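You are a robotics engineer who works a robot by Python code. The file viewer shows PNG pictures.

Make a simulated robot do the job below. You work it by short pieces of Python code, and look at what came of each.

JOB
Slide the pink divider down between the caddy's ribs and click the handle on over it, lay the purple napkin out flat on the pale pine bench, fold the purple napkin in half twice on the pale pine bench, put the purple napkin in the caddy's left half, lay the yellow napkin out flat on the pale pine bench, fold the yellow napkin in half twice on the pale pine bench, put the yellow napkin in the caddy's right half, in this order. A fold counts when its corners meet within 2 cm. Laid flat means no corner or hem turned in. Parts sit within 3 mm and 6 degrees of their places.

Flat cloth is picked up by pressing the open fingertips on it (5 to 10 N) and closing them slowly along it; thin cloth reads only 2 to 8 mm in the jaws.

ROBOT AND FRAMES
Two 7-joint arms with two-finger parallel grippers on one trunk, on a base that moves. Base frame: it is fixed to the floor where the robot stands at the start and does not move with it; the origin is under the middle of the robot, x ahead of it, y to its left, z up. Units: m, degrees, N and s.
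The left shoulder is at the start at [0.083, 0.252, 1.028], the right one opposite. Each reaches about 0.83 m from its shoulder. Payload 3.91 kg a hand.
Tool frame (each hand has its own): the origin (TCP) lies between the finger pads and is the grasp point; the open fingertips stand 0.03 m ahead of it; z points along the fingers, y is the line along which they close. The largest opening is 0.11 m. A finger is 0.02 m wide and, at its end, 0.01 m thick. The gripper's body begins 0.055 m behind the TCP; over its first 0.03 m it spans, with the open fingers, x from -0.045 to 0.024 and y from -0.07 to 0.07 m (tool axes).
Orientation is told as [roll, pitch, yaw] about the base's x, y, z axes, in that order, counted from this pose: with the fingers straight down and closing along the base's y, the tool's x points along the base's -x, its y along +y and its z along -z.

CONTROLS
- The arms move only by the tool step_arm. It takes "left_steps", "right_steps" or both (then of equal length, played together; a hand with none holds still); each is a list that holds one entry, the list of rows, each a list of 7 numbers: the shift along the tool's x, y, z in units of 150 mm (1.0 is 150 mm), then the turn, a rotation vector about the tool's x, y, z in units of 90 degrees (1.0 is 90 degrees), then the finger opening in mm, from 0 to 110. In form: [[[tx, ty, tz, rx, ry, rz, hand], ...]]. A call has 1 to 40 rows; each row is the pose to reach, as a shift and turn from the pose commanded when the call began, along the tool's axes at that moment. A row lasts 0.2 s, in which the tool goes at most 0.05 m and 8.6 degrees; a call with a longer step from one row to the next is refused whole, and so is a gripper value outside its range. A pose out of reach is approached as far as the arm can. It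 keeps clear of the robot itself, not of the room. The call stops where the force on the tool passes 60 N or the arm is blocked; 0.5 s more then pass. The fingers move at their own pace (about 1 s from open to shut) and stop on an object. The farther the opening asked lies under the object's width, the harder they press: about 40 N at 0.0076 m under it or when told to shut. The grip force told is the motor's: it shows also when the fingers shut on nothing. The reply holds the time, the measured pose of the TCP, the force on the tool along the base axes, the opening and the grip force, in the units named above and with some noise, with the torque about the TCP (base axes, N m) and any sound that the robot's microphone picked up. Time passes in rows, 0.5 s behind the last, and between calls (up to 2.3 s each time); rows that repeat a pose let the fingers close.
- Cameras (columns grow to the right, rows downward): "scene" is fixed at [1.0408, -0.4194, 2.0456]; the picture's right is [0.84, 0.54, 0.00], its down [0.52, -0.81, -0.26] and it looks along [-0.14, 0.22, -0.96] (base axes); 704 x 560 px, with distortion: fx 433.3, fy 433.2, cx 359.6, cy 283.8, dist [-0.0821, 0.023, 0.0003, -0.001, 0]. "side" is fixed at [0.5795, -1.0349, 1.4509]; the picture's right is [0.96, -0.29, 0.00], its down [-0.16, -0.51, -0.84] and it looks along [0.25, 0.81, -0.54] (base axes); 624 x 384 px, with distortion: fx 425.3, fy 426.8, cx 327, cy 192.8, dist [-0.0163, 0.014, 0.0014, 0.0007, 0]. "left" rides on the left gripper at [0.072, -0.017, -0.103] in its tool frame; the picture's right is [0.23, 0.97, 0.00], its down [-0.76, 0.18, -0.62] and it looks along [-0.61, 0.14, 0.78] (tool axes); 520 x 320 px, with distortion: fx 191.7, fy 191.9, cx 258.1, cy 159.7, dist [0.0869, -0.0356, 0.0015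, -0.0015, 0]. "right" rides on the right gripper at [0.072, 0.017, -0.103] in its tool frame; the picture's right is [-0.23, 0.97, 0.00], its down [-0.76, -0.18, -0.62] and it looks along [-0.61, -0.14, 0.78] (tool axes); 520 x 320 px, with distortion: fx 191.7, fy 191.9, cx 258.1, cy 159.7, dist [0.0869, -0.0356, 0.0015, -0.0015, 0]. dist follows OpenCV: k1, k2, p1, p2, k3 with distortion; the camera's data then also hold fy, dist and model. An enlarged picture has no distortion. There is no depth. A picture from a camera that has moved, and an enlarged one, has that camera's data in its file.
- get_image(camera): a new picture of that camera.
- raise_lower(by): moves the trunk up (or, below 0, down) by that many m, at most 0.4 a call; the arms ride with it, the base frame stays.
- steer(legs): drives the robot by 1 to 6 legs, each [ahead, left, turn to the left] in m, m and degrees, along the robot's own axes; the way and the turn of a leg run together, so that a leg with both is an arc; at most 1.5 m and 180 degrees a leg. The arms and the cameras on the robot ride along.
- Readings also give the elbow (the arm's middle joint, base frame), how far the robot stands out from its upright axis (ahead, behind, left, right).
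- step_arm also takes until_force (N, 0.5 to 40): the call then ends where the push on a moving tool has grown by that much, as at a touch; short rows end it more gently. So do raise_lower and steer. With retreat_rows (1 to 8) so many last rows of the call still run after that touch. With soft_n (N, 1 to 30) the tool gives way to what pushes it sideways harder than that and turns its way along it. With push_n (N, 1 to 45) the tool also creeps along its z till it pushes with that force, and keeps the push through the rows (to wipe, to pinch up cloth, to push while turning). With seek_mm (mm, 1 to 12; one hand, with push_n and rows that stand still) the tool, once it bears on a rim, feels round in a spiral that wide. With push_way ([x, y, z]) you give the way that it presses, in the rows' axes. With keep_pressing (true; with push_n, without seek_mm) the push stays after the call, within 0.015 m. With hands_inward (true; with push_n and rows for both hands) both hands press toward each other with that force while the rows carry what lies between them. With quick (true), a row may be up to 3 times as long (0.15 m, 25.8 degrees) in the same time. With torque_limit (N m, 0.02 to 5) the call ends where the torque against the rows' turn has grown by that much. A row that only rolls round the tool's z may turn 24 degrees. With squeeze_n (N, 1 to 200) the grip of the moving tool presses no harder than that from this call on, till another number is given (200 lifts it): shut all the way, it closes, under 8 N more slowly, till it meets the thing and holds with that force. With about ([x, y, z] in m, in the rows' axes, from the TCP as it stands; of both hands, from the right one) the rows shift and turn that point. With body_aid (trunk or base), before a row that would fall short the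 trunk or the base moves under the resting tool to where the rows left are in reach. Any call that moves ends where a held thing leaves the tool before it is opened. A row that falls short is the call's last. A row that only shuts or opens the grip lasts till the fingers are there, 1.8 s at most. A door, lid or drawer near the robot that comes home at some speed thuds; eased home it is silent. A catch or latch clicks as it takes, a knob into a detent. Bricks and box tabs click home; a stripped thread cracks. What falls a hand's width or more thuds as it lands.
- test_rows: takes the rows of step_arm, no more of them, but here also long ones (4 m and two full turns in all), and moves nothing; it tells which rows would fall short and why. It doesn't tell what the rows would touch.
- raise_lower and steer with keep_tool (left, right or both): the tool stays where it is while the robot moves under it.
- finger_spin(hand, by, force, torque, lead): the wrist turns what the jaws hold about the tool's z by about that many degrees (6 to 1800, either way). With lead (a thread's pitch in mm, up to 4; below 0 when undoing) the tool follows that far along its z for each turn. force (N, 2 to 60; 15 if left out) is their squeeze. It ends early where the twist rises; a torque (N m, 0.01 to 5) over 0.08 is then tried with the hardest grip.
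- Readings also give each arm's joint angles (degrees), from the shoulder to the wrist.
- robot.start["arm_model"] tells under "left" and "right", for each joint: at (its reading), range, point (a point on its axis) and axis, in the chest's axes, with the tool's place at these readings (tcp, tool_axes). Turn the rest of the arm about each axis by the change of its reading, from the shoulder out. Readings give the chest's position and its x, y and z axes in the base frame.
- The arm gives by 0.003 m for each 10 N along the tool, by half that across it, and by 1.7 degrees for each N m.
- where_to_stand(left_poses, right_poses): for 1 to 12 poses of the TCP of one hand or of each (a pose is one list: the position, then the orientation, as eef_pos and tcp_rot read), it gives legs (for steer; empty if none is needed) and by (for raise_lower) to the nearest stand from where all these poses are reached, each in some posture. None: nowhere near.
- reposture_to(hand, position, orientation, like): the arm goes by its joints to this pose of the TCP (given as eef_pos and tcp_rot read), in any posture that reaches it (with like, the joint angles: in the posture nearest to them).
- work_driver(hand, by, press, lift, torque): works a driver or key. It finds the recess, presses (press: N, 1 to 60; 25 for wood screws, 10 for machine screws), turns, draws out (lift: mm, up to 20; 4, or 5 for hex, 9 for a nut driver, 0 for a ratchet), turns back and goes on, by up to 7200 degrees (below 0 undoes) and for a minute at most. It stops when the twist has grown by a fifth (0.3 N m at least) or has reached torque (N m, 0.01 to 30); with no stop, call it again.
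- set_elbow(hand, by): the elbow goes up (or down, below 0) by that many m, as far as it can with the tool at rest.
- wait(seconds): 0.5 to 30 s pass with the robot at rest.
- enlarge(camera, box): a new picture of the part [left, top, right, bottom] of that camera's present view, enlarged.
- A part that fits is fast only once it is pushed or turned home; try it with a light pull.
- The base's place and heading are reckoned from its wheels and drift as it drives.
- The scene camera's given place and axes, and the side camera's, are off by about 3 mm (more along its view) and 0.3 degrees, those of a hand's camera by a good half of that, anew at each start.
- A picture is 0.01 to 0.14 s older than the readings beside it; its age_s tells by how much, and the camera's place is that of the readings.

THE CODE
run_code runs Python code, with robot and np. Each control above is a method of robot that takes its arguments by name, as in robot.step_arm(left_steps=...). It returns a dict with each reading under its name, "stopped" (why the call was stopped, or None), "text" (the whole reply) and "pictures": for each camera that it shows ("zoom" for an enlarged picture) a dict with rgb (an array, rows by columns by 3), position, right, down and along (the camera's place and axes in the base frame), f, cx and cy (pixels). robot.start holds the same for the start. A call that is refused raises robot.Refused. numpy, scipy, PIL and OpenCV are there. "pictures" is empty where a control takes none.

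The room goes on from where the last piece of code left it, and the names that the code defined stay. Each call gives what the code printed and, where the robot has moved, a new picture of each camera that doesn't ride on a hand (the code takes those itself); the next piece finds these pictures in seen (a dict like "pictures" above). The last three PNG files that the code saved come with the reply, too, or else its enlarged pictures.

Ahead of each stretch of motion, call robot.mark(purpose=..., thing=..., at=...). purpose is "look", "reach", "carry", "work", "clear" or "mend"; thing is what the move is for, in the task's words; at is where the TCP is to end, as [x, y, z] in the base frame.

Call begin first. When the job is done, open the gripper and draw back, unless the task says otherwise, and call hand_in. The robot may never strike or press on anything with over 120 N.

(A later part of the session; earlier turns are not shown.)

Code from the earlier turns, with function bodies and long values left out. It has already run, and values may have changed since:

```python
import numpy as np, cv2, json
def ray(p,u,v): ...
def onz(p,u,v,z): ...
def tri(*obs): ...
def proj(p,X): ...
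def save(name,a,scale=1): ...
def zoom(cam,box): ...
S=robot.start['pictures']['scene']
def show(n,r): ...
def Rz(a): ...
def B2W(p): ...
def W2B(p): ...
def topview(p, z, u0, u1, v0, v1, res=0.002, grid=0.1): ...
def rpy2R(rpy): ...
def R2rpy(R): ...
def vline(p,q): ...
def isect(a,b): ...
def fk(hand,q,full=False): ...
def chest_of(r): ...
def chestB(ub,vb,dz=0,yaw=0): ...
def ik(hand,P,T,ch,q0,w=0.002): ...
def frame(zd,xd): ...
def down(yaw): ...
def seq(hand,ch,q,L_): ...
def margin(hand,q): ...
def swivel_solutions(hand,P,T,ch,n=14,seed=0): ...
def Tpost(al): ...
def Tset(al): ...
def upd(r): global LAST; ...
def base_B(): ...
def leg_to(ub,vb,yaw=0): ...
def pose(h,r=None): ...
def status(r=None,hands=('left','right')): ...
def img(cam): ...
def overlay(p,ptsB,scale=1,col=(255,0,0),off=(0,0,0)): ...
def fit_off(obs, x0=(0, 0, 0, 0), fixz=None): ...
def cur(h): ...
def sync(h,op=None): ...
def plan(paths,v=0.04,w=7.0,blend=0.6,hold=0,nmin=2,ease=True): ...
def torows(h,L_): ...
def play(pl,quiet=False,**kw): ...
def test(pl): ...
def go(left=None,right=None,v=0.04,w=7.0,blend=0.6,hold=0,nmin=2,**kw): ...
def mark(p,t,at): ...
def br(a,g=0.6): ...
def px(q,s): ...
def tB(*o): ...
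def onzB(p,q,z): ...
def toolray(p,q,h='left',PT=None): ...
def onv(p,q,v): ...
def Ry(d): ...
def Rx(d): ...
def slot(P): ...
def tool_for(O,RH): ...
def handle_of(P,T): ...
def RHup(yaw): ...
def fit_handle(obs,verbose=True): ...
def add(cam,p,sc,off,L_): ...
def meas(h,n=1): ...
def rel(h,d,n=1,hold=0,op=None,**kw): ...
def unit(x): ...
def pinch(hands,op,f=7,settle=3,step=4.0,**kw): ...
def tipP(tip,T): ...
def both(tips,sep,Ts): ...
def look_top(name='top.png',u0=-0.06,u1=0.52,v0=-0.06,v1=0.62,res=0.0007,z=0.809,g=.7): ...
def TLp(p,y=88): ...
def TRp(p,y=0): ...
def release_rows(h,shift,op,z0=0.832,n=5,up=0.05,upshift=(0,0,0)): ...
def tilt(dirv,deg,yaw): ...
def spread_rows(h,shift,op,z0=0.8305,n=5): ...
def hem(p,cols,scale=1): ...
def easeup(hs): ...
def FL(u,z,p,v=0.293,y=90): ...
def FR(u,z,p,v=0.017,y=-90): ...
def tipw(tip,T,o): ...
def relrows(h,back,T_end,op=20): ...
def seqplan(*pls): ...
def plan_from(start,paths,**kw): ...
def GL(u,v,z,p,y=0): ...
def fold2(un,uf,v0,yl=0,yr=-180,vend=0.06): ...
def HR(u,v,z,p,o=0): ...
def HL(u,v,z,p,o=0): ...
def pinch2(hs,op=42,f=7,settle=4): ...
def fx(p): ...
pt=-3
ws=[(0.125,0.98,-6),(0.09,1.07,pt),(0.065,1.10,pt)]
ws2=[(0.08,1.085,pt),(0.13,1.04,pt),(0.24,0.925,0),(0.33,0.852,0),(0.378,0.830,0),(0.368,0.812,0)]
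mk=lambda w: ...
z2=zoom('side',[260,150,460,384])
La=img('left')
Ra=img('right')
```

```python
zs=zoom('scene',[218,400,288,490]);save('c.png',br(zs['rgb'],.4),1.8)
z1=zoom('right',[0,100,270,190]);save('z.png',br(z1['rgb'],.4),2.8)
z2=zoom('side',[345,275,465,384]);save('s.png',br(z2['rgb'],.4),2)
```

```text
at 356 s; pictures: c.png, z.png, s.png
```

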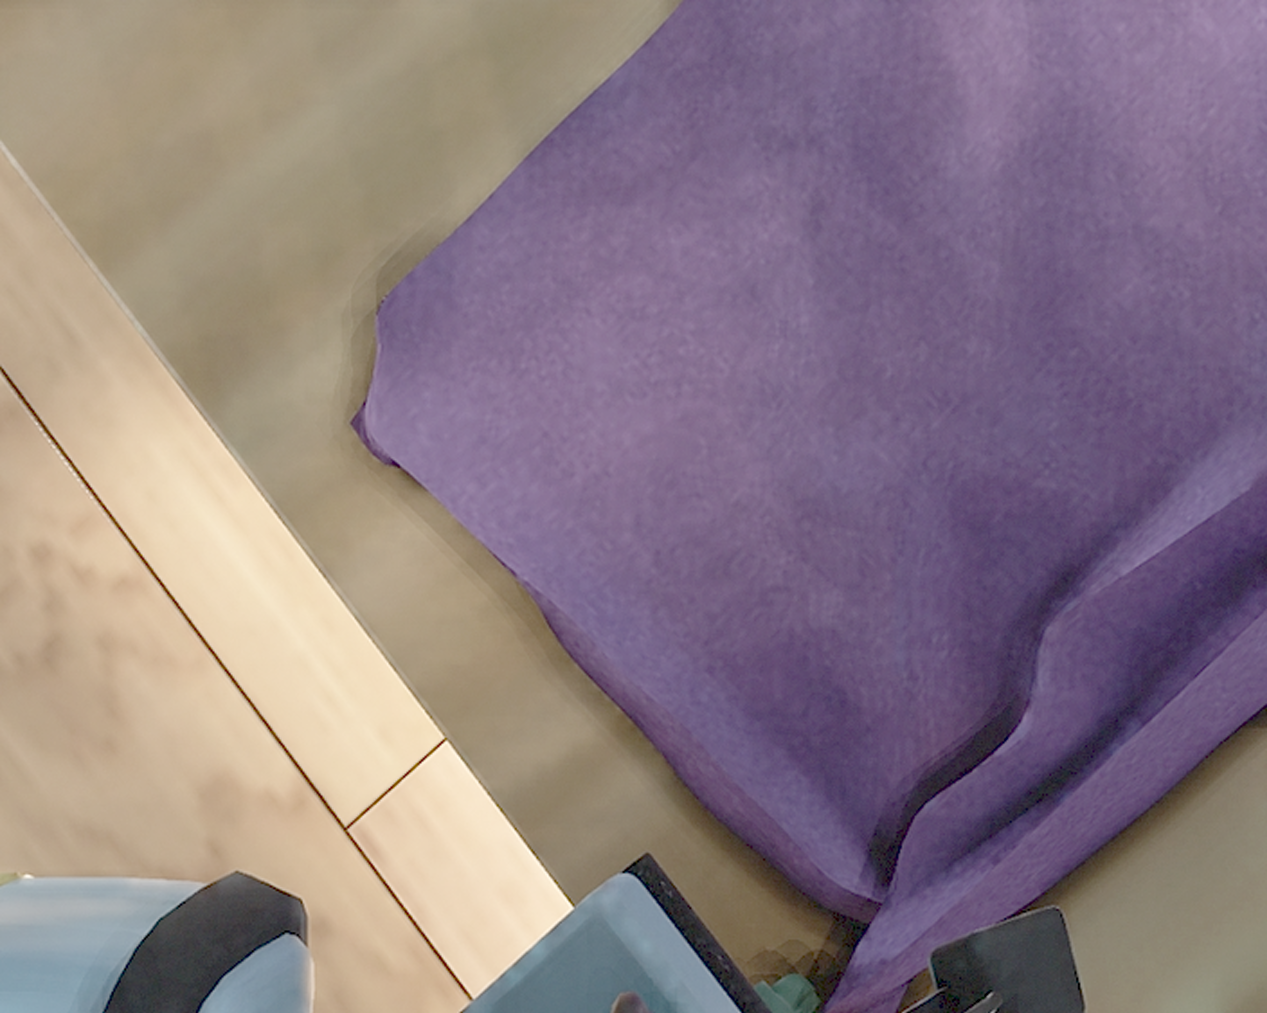

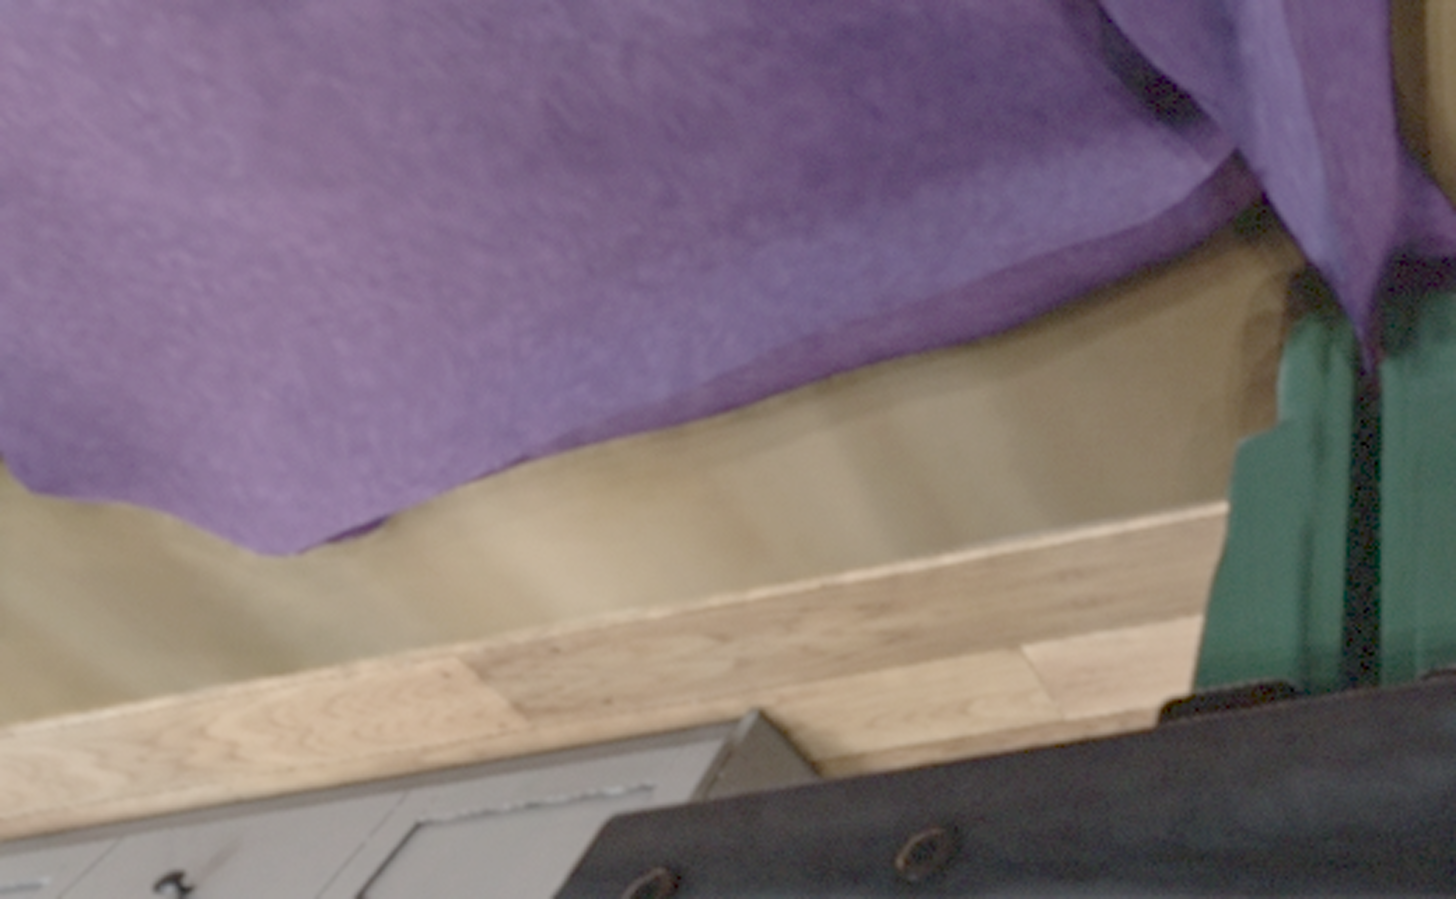

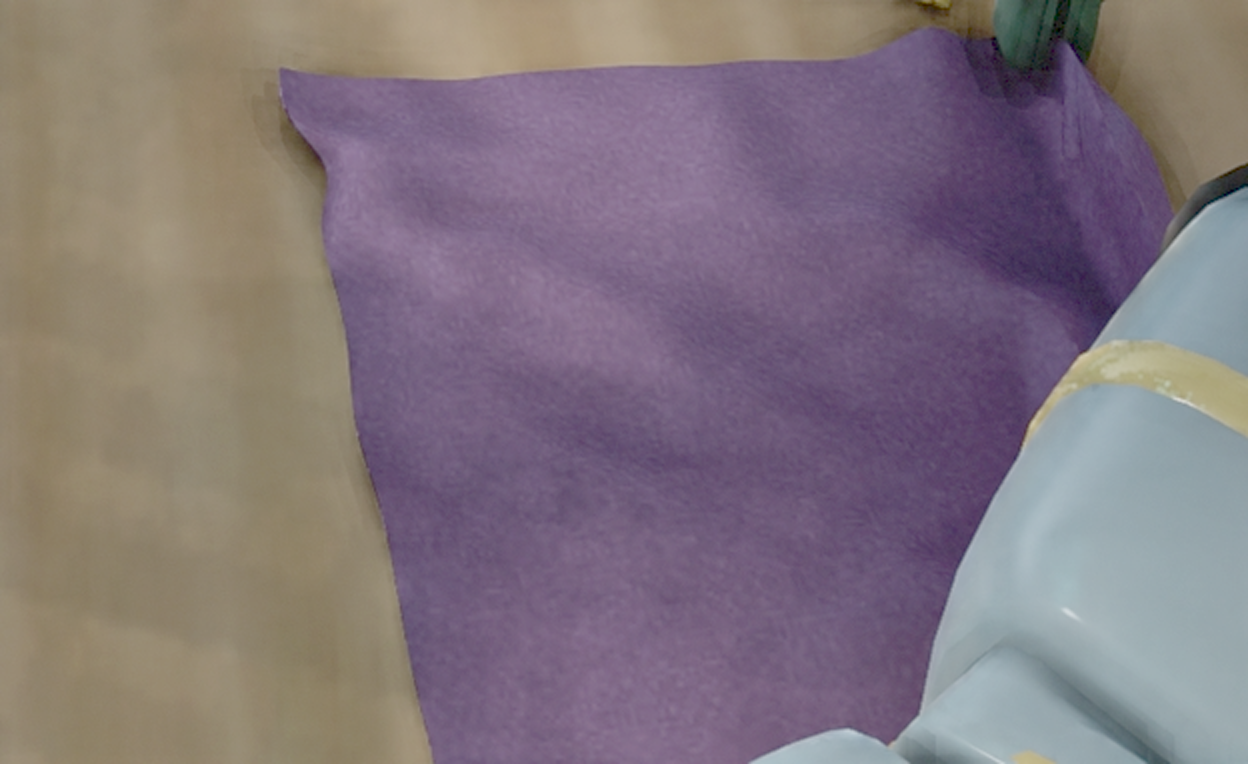

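```python
A_={h:spread_rows(h,(0.022,0,0),41) for h in ('left','right')}
for h in A_:
    P,T,o=A_[h][-1];A_[h]+=[(P+[0.004,0,0],T,41),(P+[0.008,0,0],T,41),(P+[0.008,0,0.008],T,41)]
B_=plan_from(A_,{'left':[([0.395,0.286,0.875],down(90),41),([0.30,0.29,0.89],down(90),41),([0.21,0.29,0.885],down(90),41)],
                 'right':[([0.395,0.011,0.875],down(-88),41),([0.29,0.02,0.89],down(-45),41),([0.185,0.025,0.875],down(10),41)]},v=0.035,w=7.5)
pl=seqplan(A_,B_);test(pl)
mark('mend','purple napkin corner',[0.185,0.025,0.875])
r=play(pl)
La=img('left');Ra=img('right')
save('a.png',np.hstack([br(La['rgb'],.6),br(Ra['rgb'],.6)]),1.5)
z1=zoom('right',[190,30,350,150]);save('z.png',br(z1['rgb'],.4),2.4)
p=look_top(u0=0.05,u1=0.48,v0=-0.04,v1=0.38,res=0.0005)
```

```text
28 rows: every row is in reach
left [0.212  0.2912 0.8839] [-0.1  0.1 90. ] F [-0.1 -1.   0.2] M [ 0.   -0.01  0.01] open 0.0411 grip 0.1 q [132.  32. -91. 103. -83.  92. -18.] elb [0.09 0.58 1.06]
right [0.1856 0.0264 0.869 ] [-0.4  0.4 10.2] F [-0.3 -0.3 -0.2] M [-0.02 -0.03 -0.04] open 0.0411 grip 0.0 q [ 129.   38.  -90.  111.  -85.   92. -117.] elb [ 0.07 -0.26  1.05]
stopped None base [-0.293  0.177 -0.163] chest [-0.226  0.174  1.034] t 361.8
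["left joints allow a turn about the tool's z of: [150.0, -190.0]", "right joints allow a turn about the tool's z of: [290.0, -50.0]"]
at 362 s; pictures: scene, side, a.png, z.png, top.png
```

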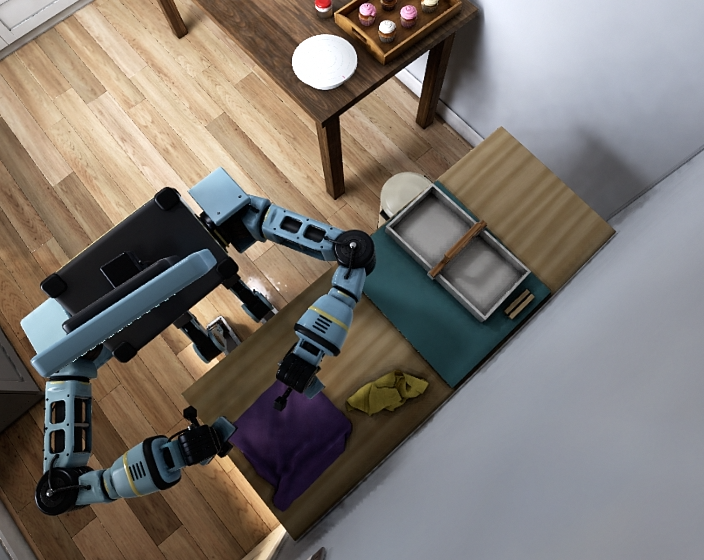

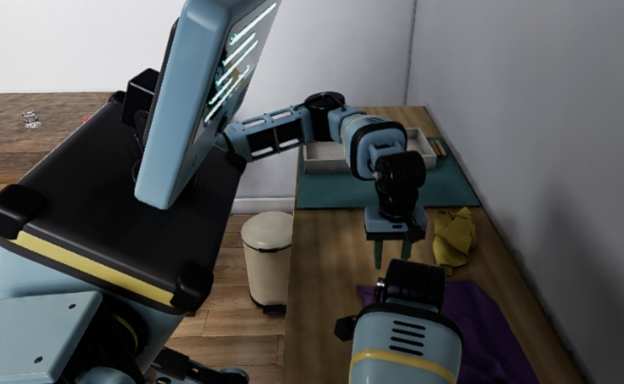

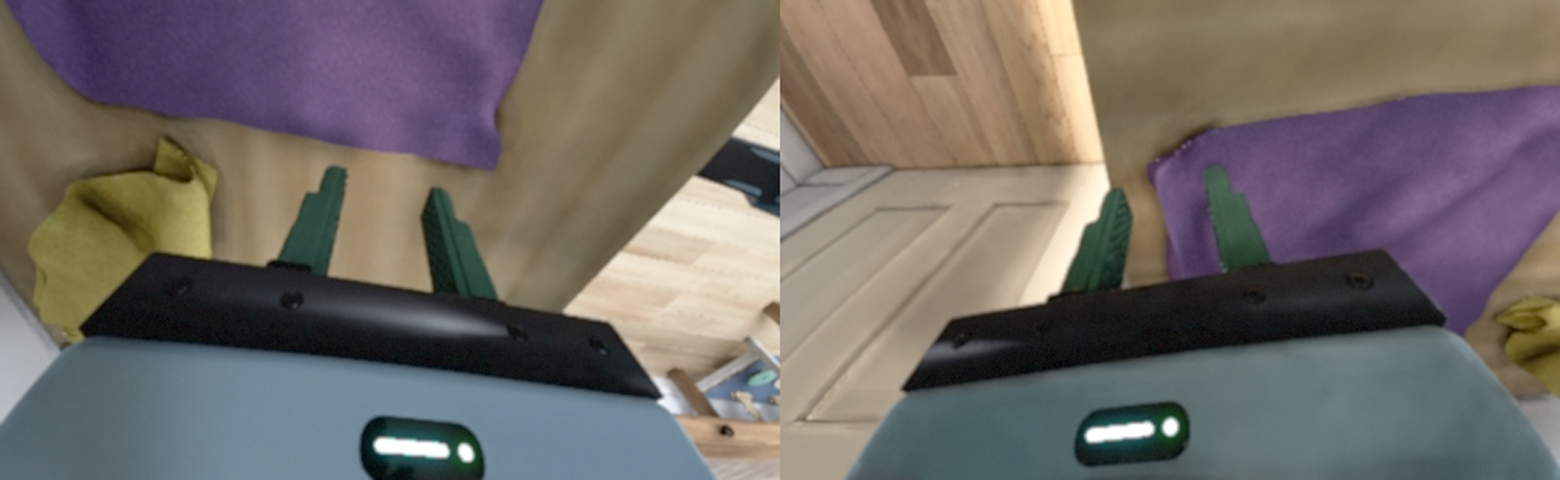

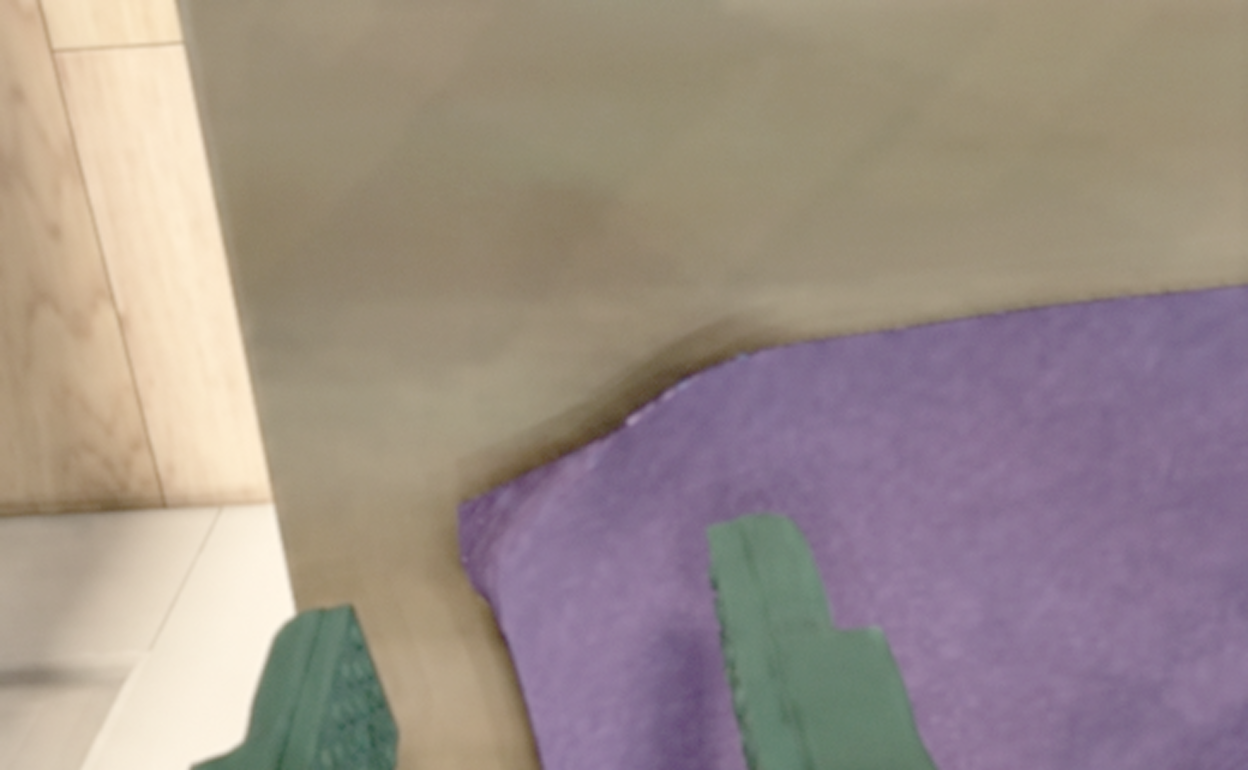

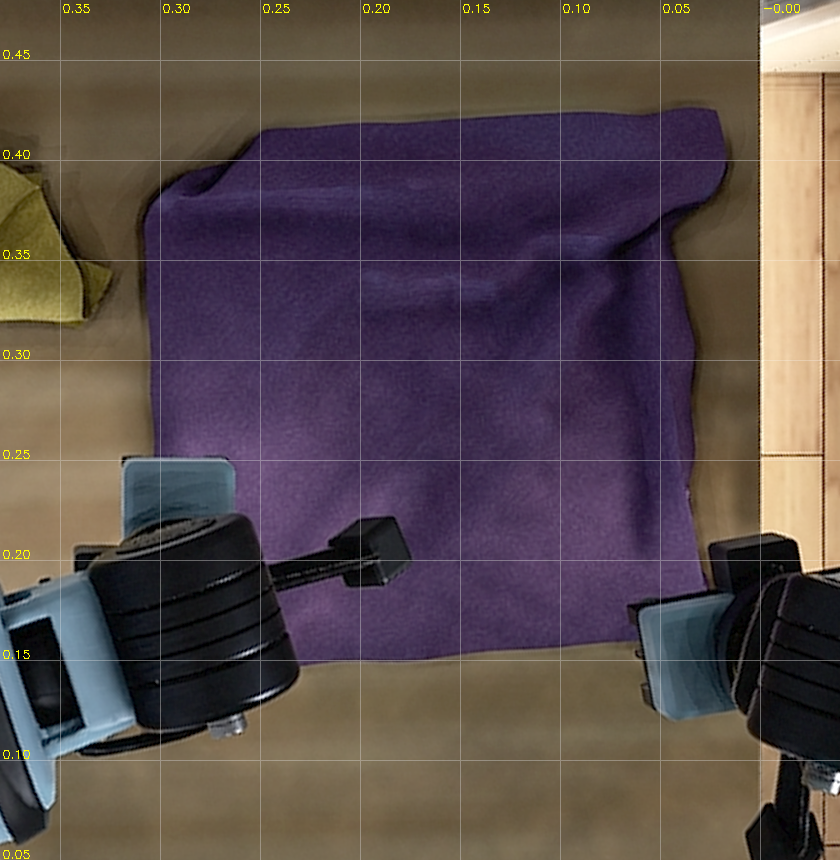

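```python
print([np.round(onzB(La,px(q,1.5),0.803),4).tolist() for q in [(497,168),(430,155),(370,145),(497,105),(530,30)]])
print([np.round(onzB(Ra,px(q,1.5),0.805),4).tolist() for q in [(369,165),(432,128),(383,215),(388,270),(600,103)]])
```

```text
[[0.1366, 0.2851, 0.803], [0.1836, 0.2863, 0.803], [0.2235, 0.2889, 0.803], [0.1549, 0.2491, 0.803], [0.1551, 0.2137, 0.803]]
[[0.1836, 0.0141, 0.805], [0.1637, 0.0515, 0.805], [0.2203, 0.0204, 0.805], [0.2731, 0.0212, 0.805], [0.1567, 0.1377, 0.805]]
at 362 s; pictures: none, as the robot has not moved
```

```python
TLa=down(92);TRa=down(-87)
mark('mend','purple napkin hem',[0.224,0.027,0.831])
go(left=[([0.21,0.281,0.87],TLa,42),([0.21,0.281,0.86],TLa,42),([0.21,0.281,0.839],TLa,42)],right=[([0.21,0.027,0.872],down(-45),42),([0.224,0.027,0.862],TRa,42),([0.224,0.027,0.839],TRa,42)],v=0.02,w=8,quiet=True)
r=pinch2(('left','right'))
r=go(left=[FL(0.21,0.895,0,0.285,92)],right=[FR(0.222,0.895,0,0.023,-87)],v=0.02)
La=img('left');Ra=img('right')
save('a.png',np.hstack([br(La['rgb'],.5),br(Ra['rgb'],.5)]),1.5)
p=look_top(u0=0.1,u1=0.48,v0=-0.04,v1=0.38,res=0.0005)
z2=zoom('side',[335,230,485,384]);save('s.png',br(z2['rgb'],.45),1.6)
```

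```text
left [0.2104 0.2807 0.8336] [ 0.   0.2 92.2] F [-0.5  0.1 -0.4] M [ 0.01 -0.03 -0.02] open 0.0017 grip 39.8 q [129.  30. -95. 103. -87.  86. -15.] elb [0.1  0.57 1.04]
right [0.2259 0.0268 0.8354] [ -0.7  -0.4 -87. ] F [0.1 0.1 0.2] M [-0.01 -0.02  0.04] open 0.0018 grip 40.0 q [129.  35. -95. 102. -87.  88. -26.] elb [ 0.08 -0.24  1.04]
stopped None base [-0.293  0.178 -0.163] chest [-0.227  0.174  1.032] t 370.1
["left joints allow a turn about the tool's z of: [150.0, -190.0]", "right joints allow a turn about the tool's z of: [200.0, -140.0]"]
left [0.2103 0.2855 0.9206] [ 0.   0.3 92.2] F [ 0.3 -2.8  0.3] M [-0.13  0.03  0.02] open 0.0017 grip 40.1 q [135.  30. -89. 102. -79.  94. -16.] elb [0.09 0.57 1.08]
right [0.2235 0.0242 0.9232] [  0.1   0.1 -87. ] F [-0.4  4.1  0.7] M [ 0.11  0.01 -0.02] open 0.0018 grip 40.4 q [136.  35. -90. 101. -79.  95. -26.] elb [ 0.07 -0.25  1.08]
stopped None base [-0.293  0.177 -0.163] chest [-0.226  0.173  1.033] t 371.8
["left joints allow a turn about the tool's z of: [150.0, -190.0]", "right joints allow a turn about the tool's z of: [200.0, -140.0]"]
at 372 s; pictures: scene, side, a.png, top.png, s.png
```

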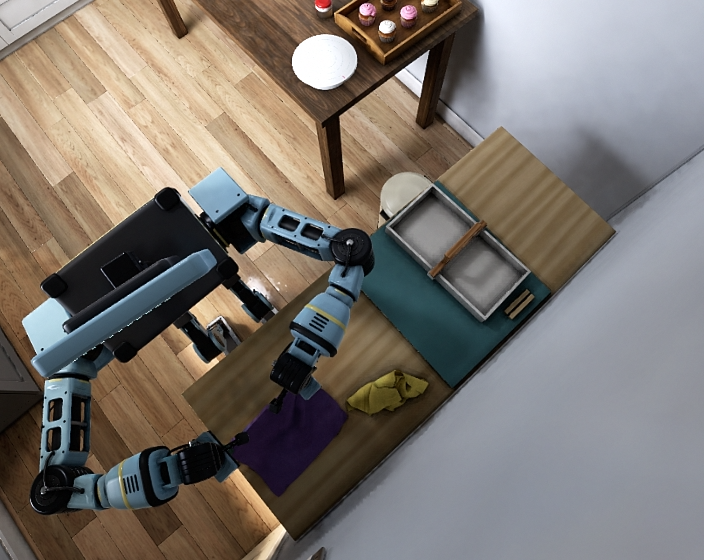

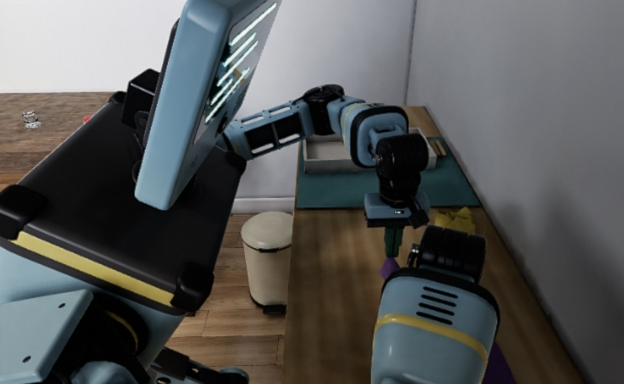

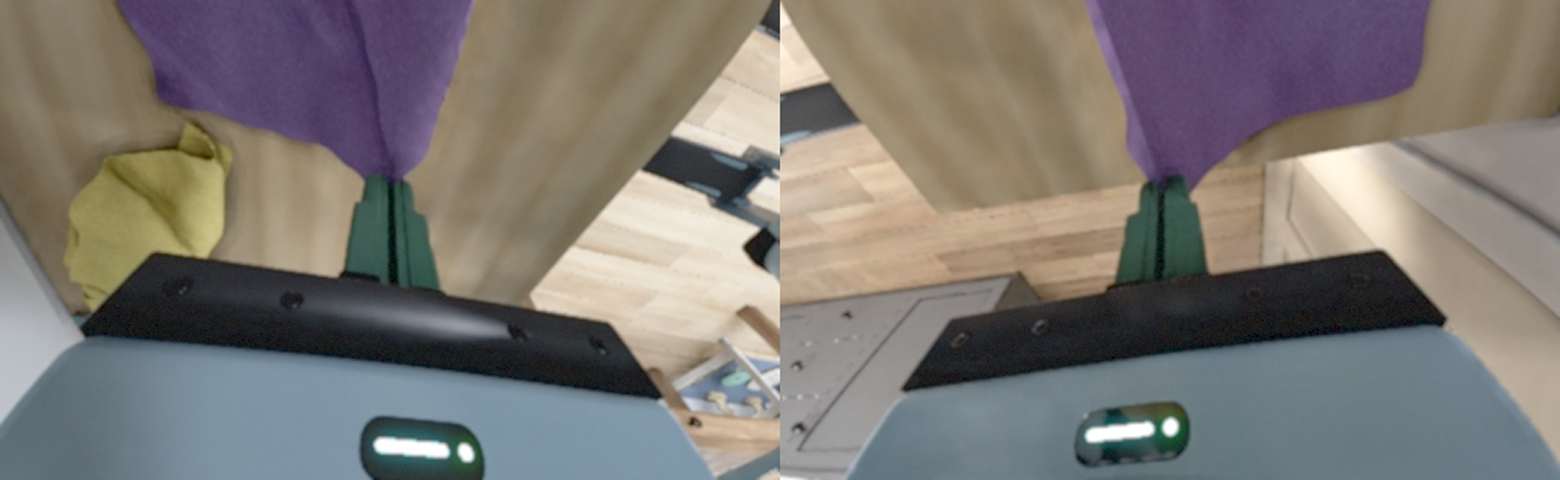

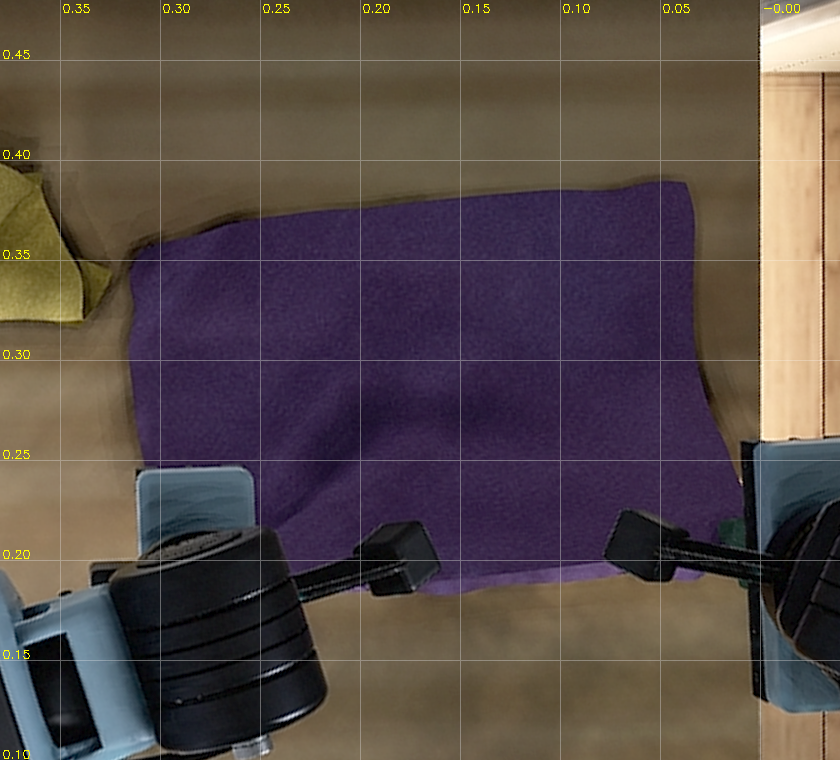

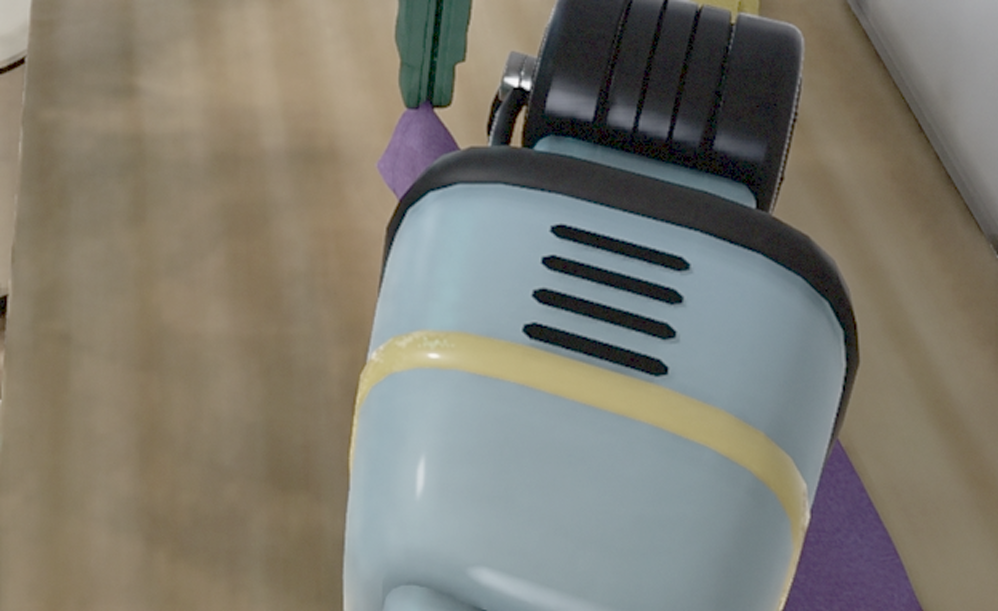

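```python
ws=[(0.175,0.885),(0.145,0.872),(0.152,0.862),(0.178,0.838),(0.176,0.824),(0.160,0.812)]
Lw=[FL(u-0.004,z,0,0.285,92) for u,z in ws];Rw=[FR(u+0.004,z,0,0.025,-88) for u,z in ws]
mark('mend','purple napkin hem',[0.16,0.285,0.842])
r=go(left=Lw,right=Rw,v=0.012,blend=0.4)
La=img('left');Ra=img('right')
save('a.png',np.hstack([br(La['rgb'],.5),br(Ra['rgb'],.5)]),1.5)
p=look_top(u0=0.03,u1=0.42,v0=-0.04,v1=0.38,res=0.0005)
```

```text
left [0.1563 0.2851 0.8383] [ 0.   0.3 92.2] F [ 0.1 -1.2  0.6] M [-0.04  0.01  0.  ] open 0.0017 grip 40.2 q [128.  34. -94. 116. -88.  87.  -6.] elb [0.09 0.59 1.04]
right [0.164  0.0246 0.8388] [ -0.2   0.  -87.9] F [0.  2.5 0.2] M [ 0.06 -0.02 -0.02] open 0.0018 grip 40.0 q [128.  40. -94. 117. -88.  88. -15.] elb [ 0.06 -0.27  1.04]
stopped None base [-0.293  0.178 -0.163] chest [-0.226  0.175  1.037] t 375.8
["left joints allow a turn about the tool's z of: [160.0, -180.0]", "right joints allow a turn about the tool's z of: [190.0, -150.0]"]
at 376 s; pictures: scene, side, a.png, top.png
```

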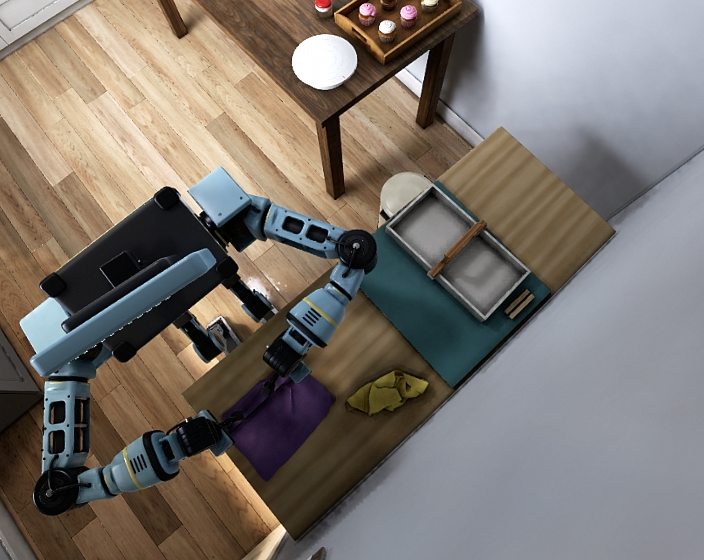

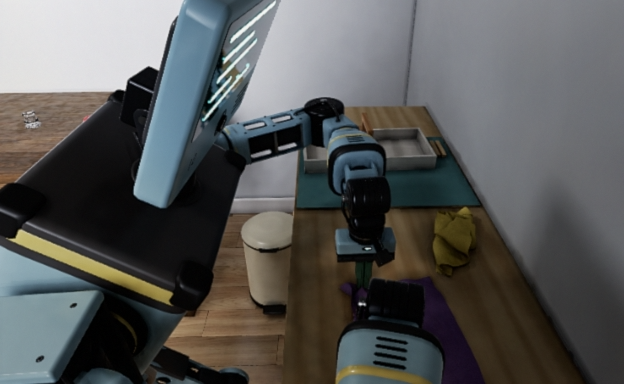

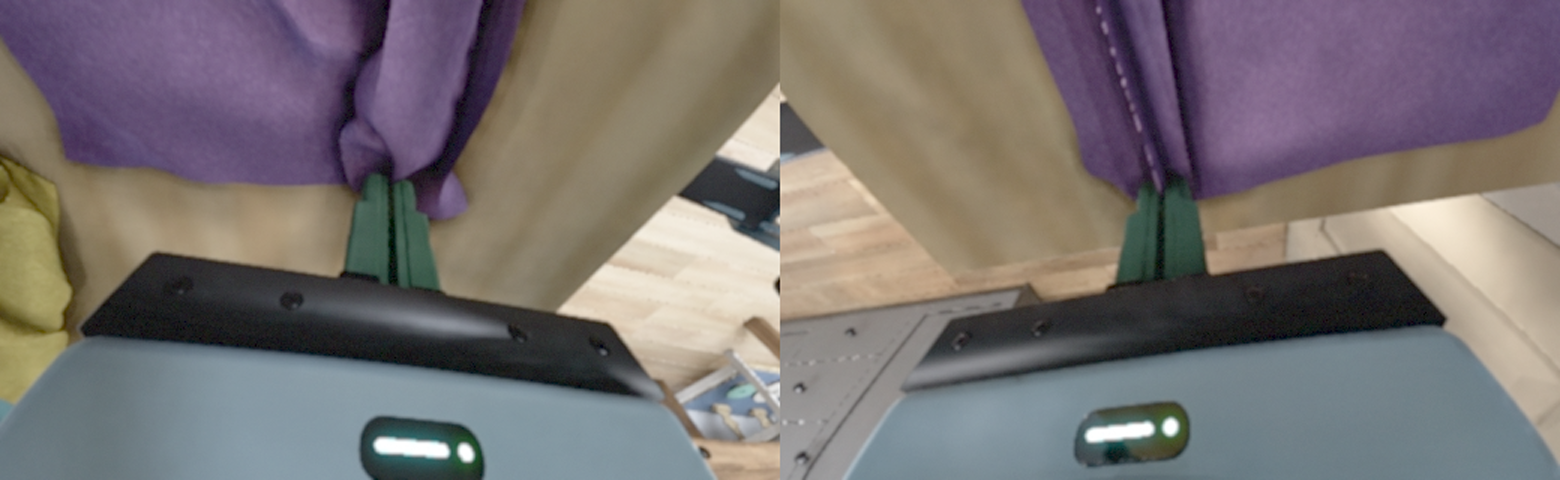

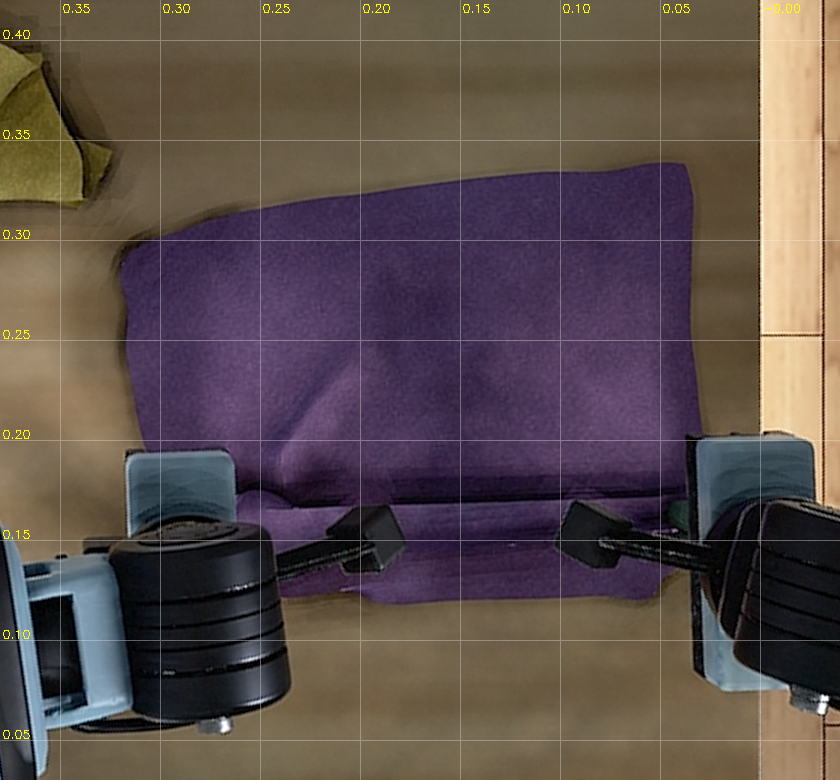

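```python
def corner_zooms(pts,name='cz.png',half=0.035,size=420,g=.42):
    ims=[]
    for (u,v) in pts:
        c=proj(S,[B2W([u,v,0.809])])[0];hw=half/1.3*433*1.05
        p=zoom('scene',[c[0]-hw*1.4,c[1]-hw*1.12,c[0]+hw*1.4,c[1]+hw*1.12])
        ims.append(br(topview(p,0.809,u-half,u+half,v-half,v+half,2*half/size,0.02),g))
    h=min(i.shape[0] for i in ims);save(name,np.hstack([i[:h] for i in ims]))
corner_zooms([(0.29,0.30),(0.32,0.05),(0.13,0.06)])
z1=zoom('left',[200,40,360,170]);z2=zoom('right',[160,40,320,170])
save('z.png',np.hstack([br(z1['rgb'],.42),br(z2['rgb'],.42)]),1.5)
z2=zoom('side',[330,265,440,345]);save('s.png',br(z2['rgb'],.42),2)
```

```text
at 376 s; pictures: cz.png, z.png, s.png
```

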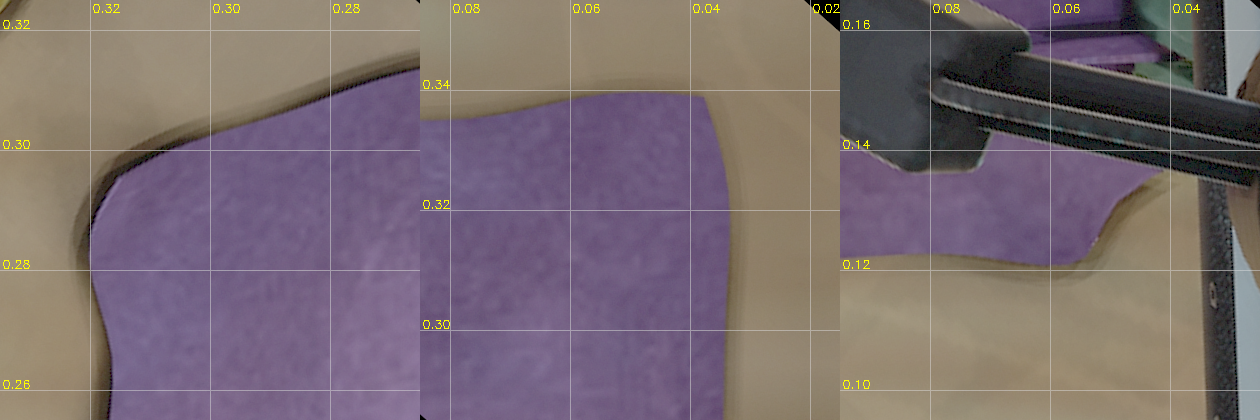

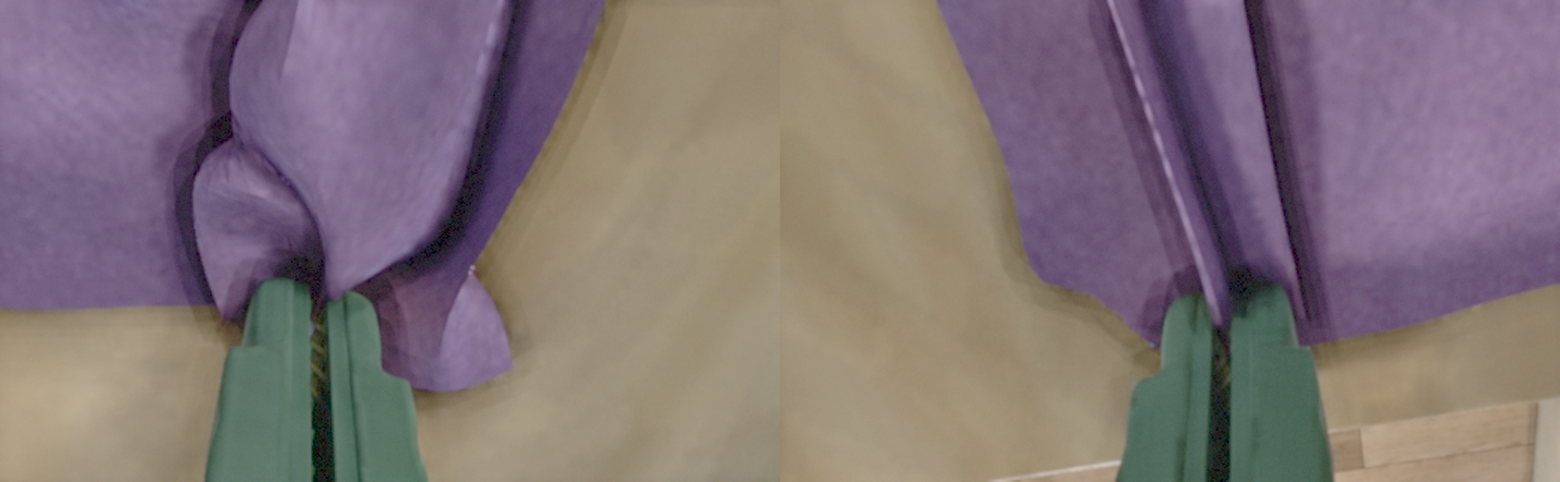

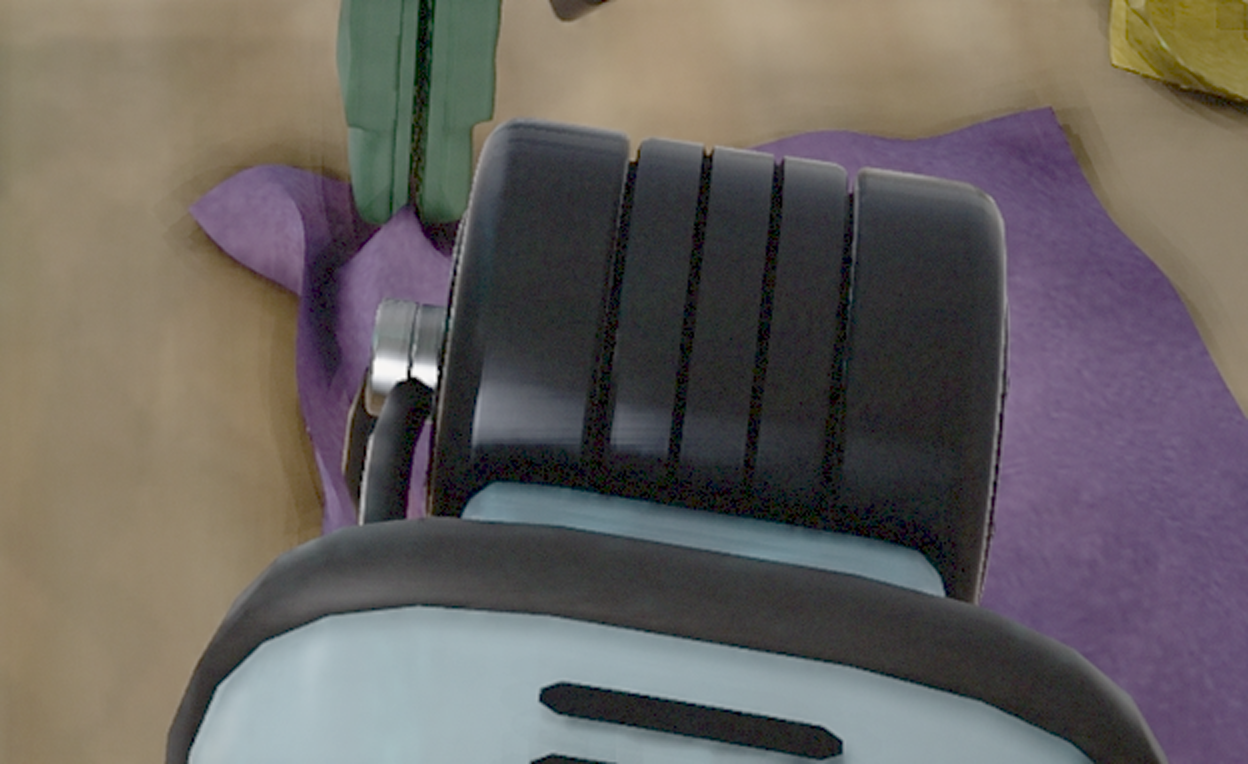

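```python
A_={h:spread_rows(h,(-0.022,0,0),41) for h in ('left','right')}
for h in A_:
    P,T,o=A_[h][-1];A_[h]+=[(P+[-0.008,0,0],T,41),(P+[-0.016,0,0],T,41),(P+[-0.022,0,0],T,41),(P+[-0.022,0,0.008],T,41)]
B_=plan_from(A_,{'left':[([0.11,0.285,0.872],down(88),38),([0.09,0.275,0.88],down(45),38),([0.07,0.265,0.872],down(2),38)],
                 'right':[([0.12,0.025,0.872],down(-85),38),([0.10,0.04,0.88],down(-45),38),([0.085,0.055,0.872],down(2),38)]},v=0.03,w=8)
pl=seqplan(A_,B_);test(pl)
mark('mend','purple napkin hem',[0.07,0.265,0.872])
r=play(pl)
La=img('left');Ra=img('right')
save('a.png',np.hstack([br(La['rgb'],.5),br(Ra['rgb'],.5)]),1.5)
z1=zoom('left',[150,20,370,160]);z2=zoom('right',[150,20,370,160])
save('z.png',np.hstack([br(z1['rgb'],.42),br(z2['rgb'],.42)]),1.5)
p=look_top(u0=0.0,u1=0.38,v0=-0.04,v1=0.38,res=0.0005)
```

```text
27 rows: every row is in reach
left [0.07   0.2651 0.8686] [-0.1  0.   2.2] F [-0.6  0.9 -0.5] M [-0.04 -0.02  0.01] open 0.0377 grip 0.1 q [129.  31. -88. 130. -84.  91. -79.] elb [0.09 0.57 1.05]
right [0.0871 0.0543 0.8697] [ 0.1 -0.1  2.1] F [-0.7 -0.8  0.4] M [-0.    0.01  0.  ] open 0.0379 grip 0.1 q [129.  37. -88. 130. -84.  91. -89.] elb [ 0.07 -0.25  1.05]
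stopped None base [-0.293  0.177 -0.163] chest [-0.226  0.175  1.037] t 381.6
["left joints allow a turn about the tool's z of: [90.0, -250.0]", "right joints allow a turn about the tool's z of: [260.0, -80.0]"]
at 382 s; pictures: scene, side, a.png, z.png, top.png
```

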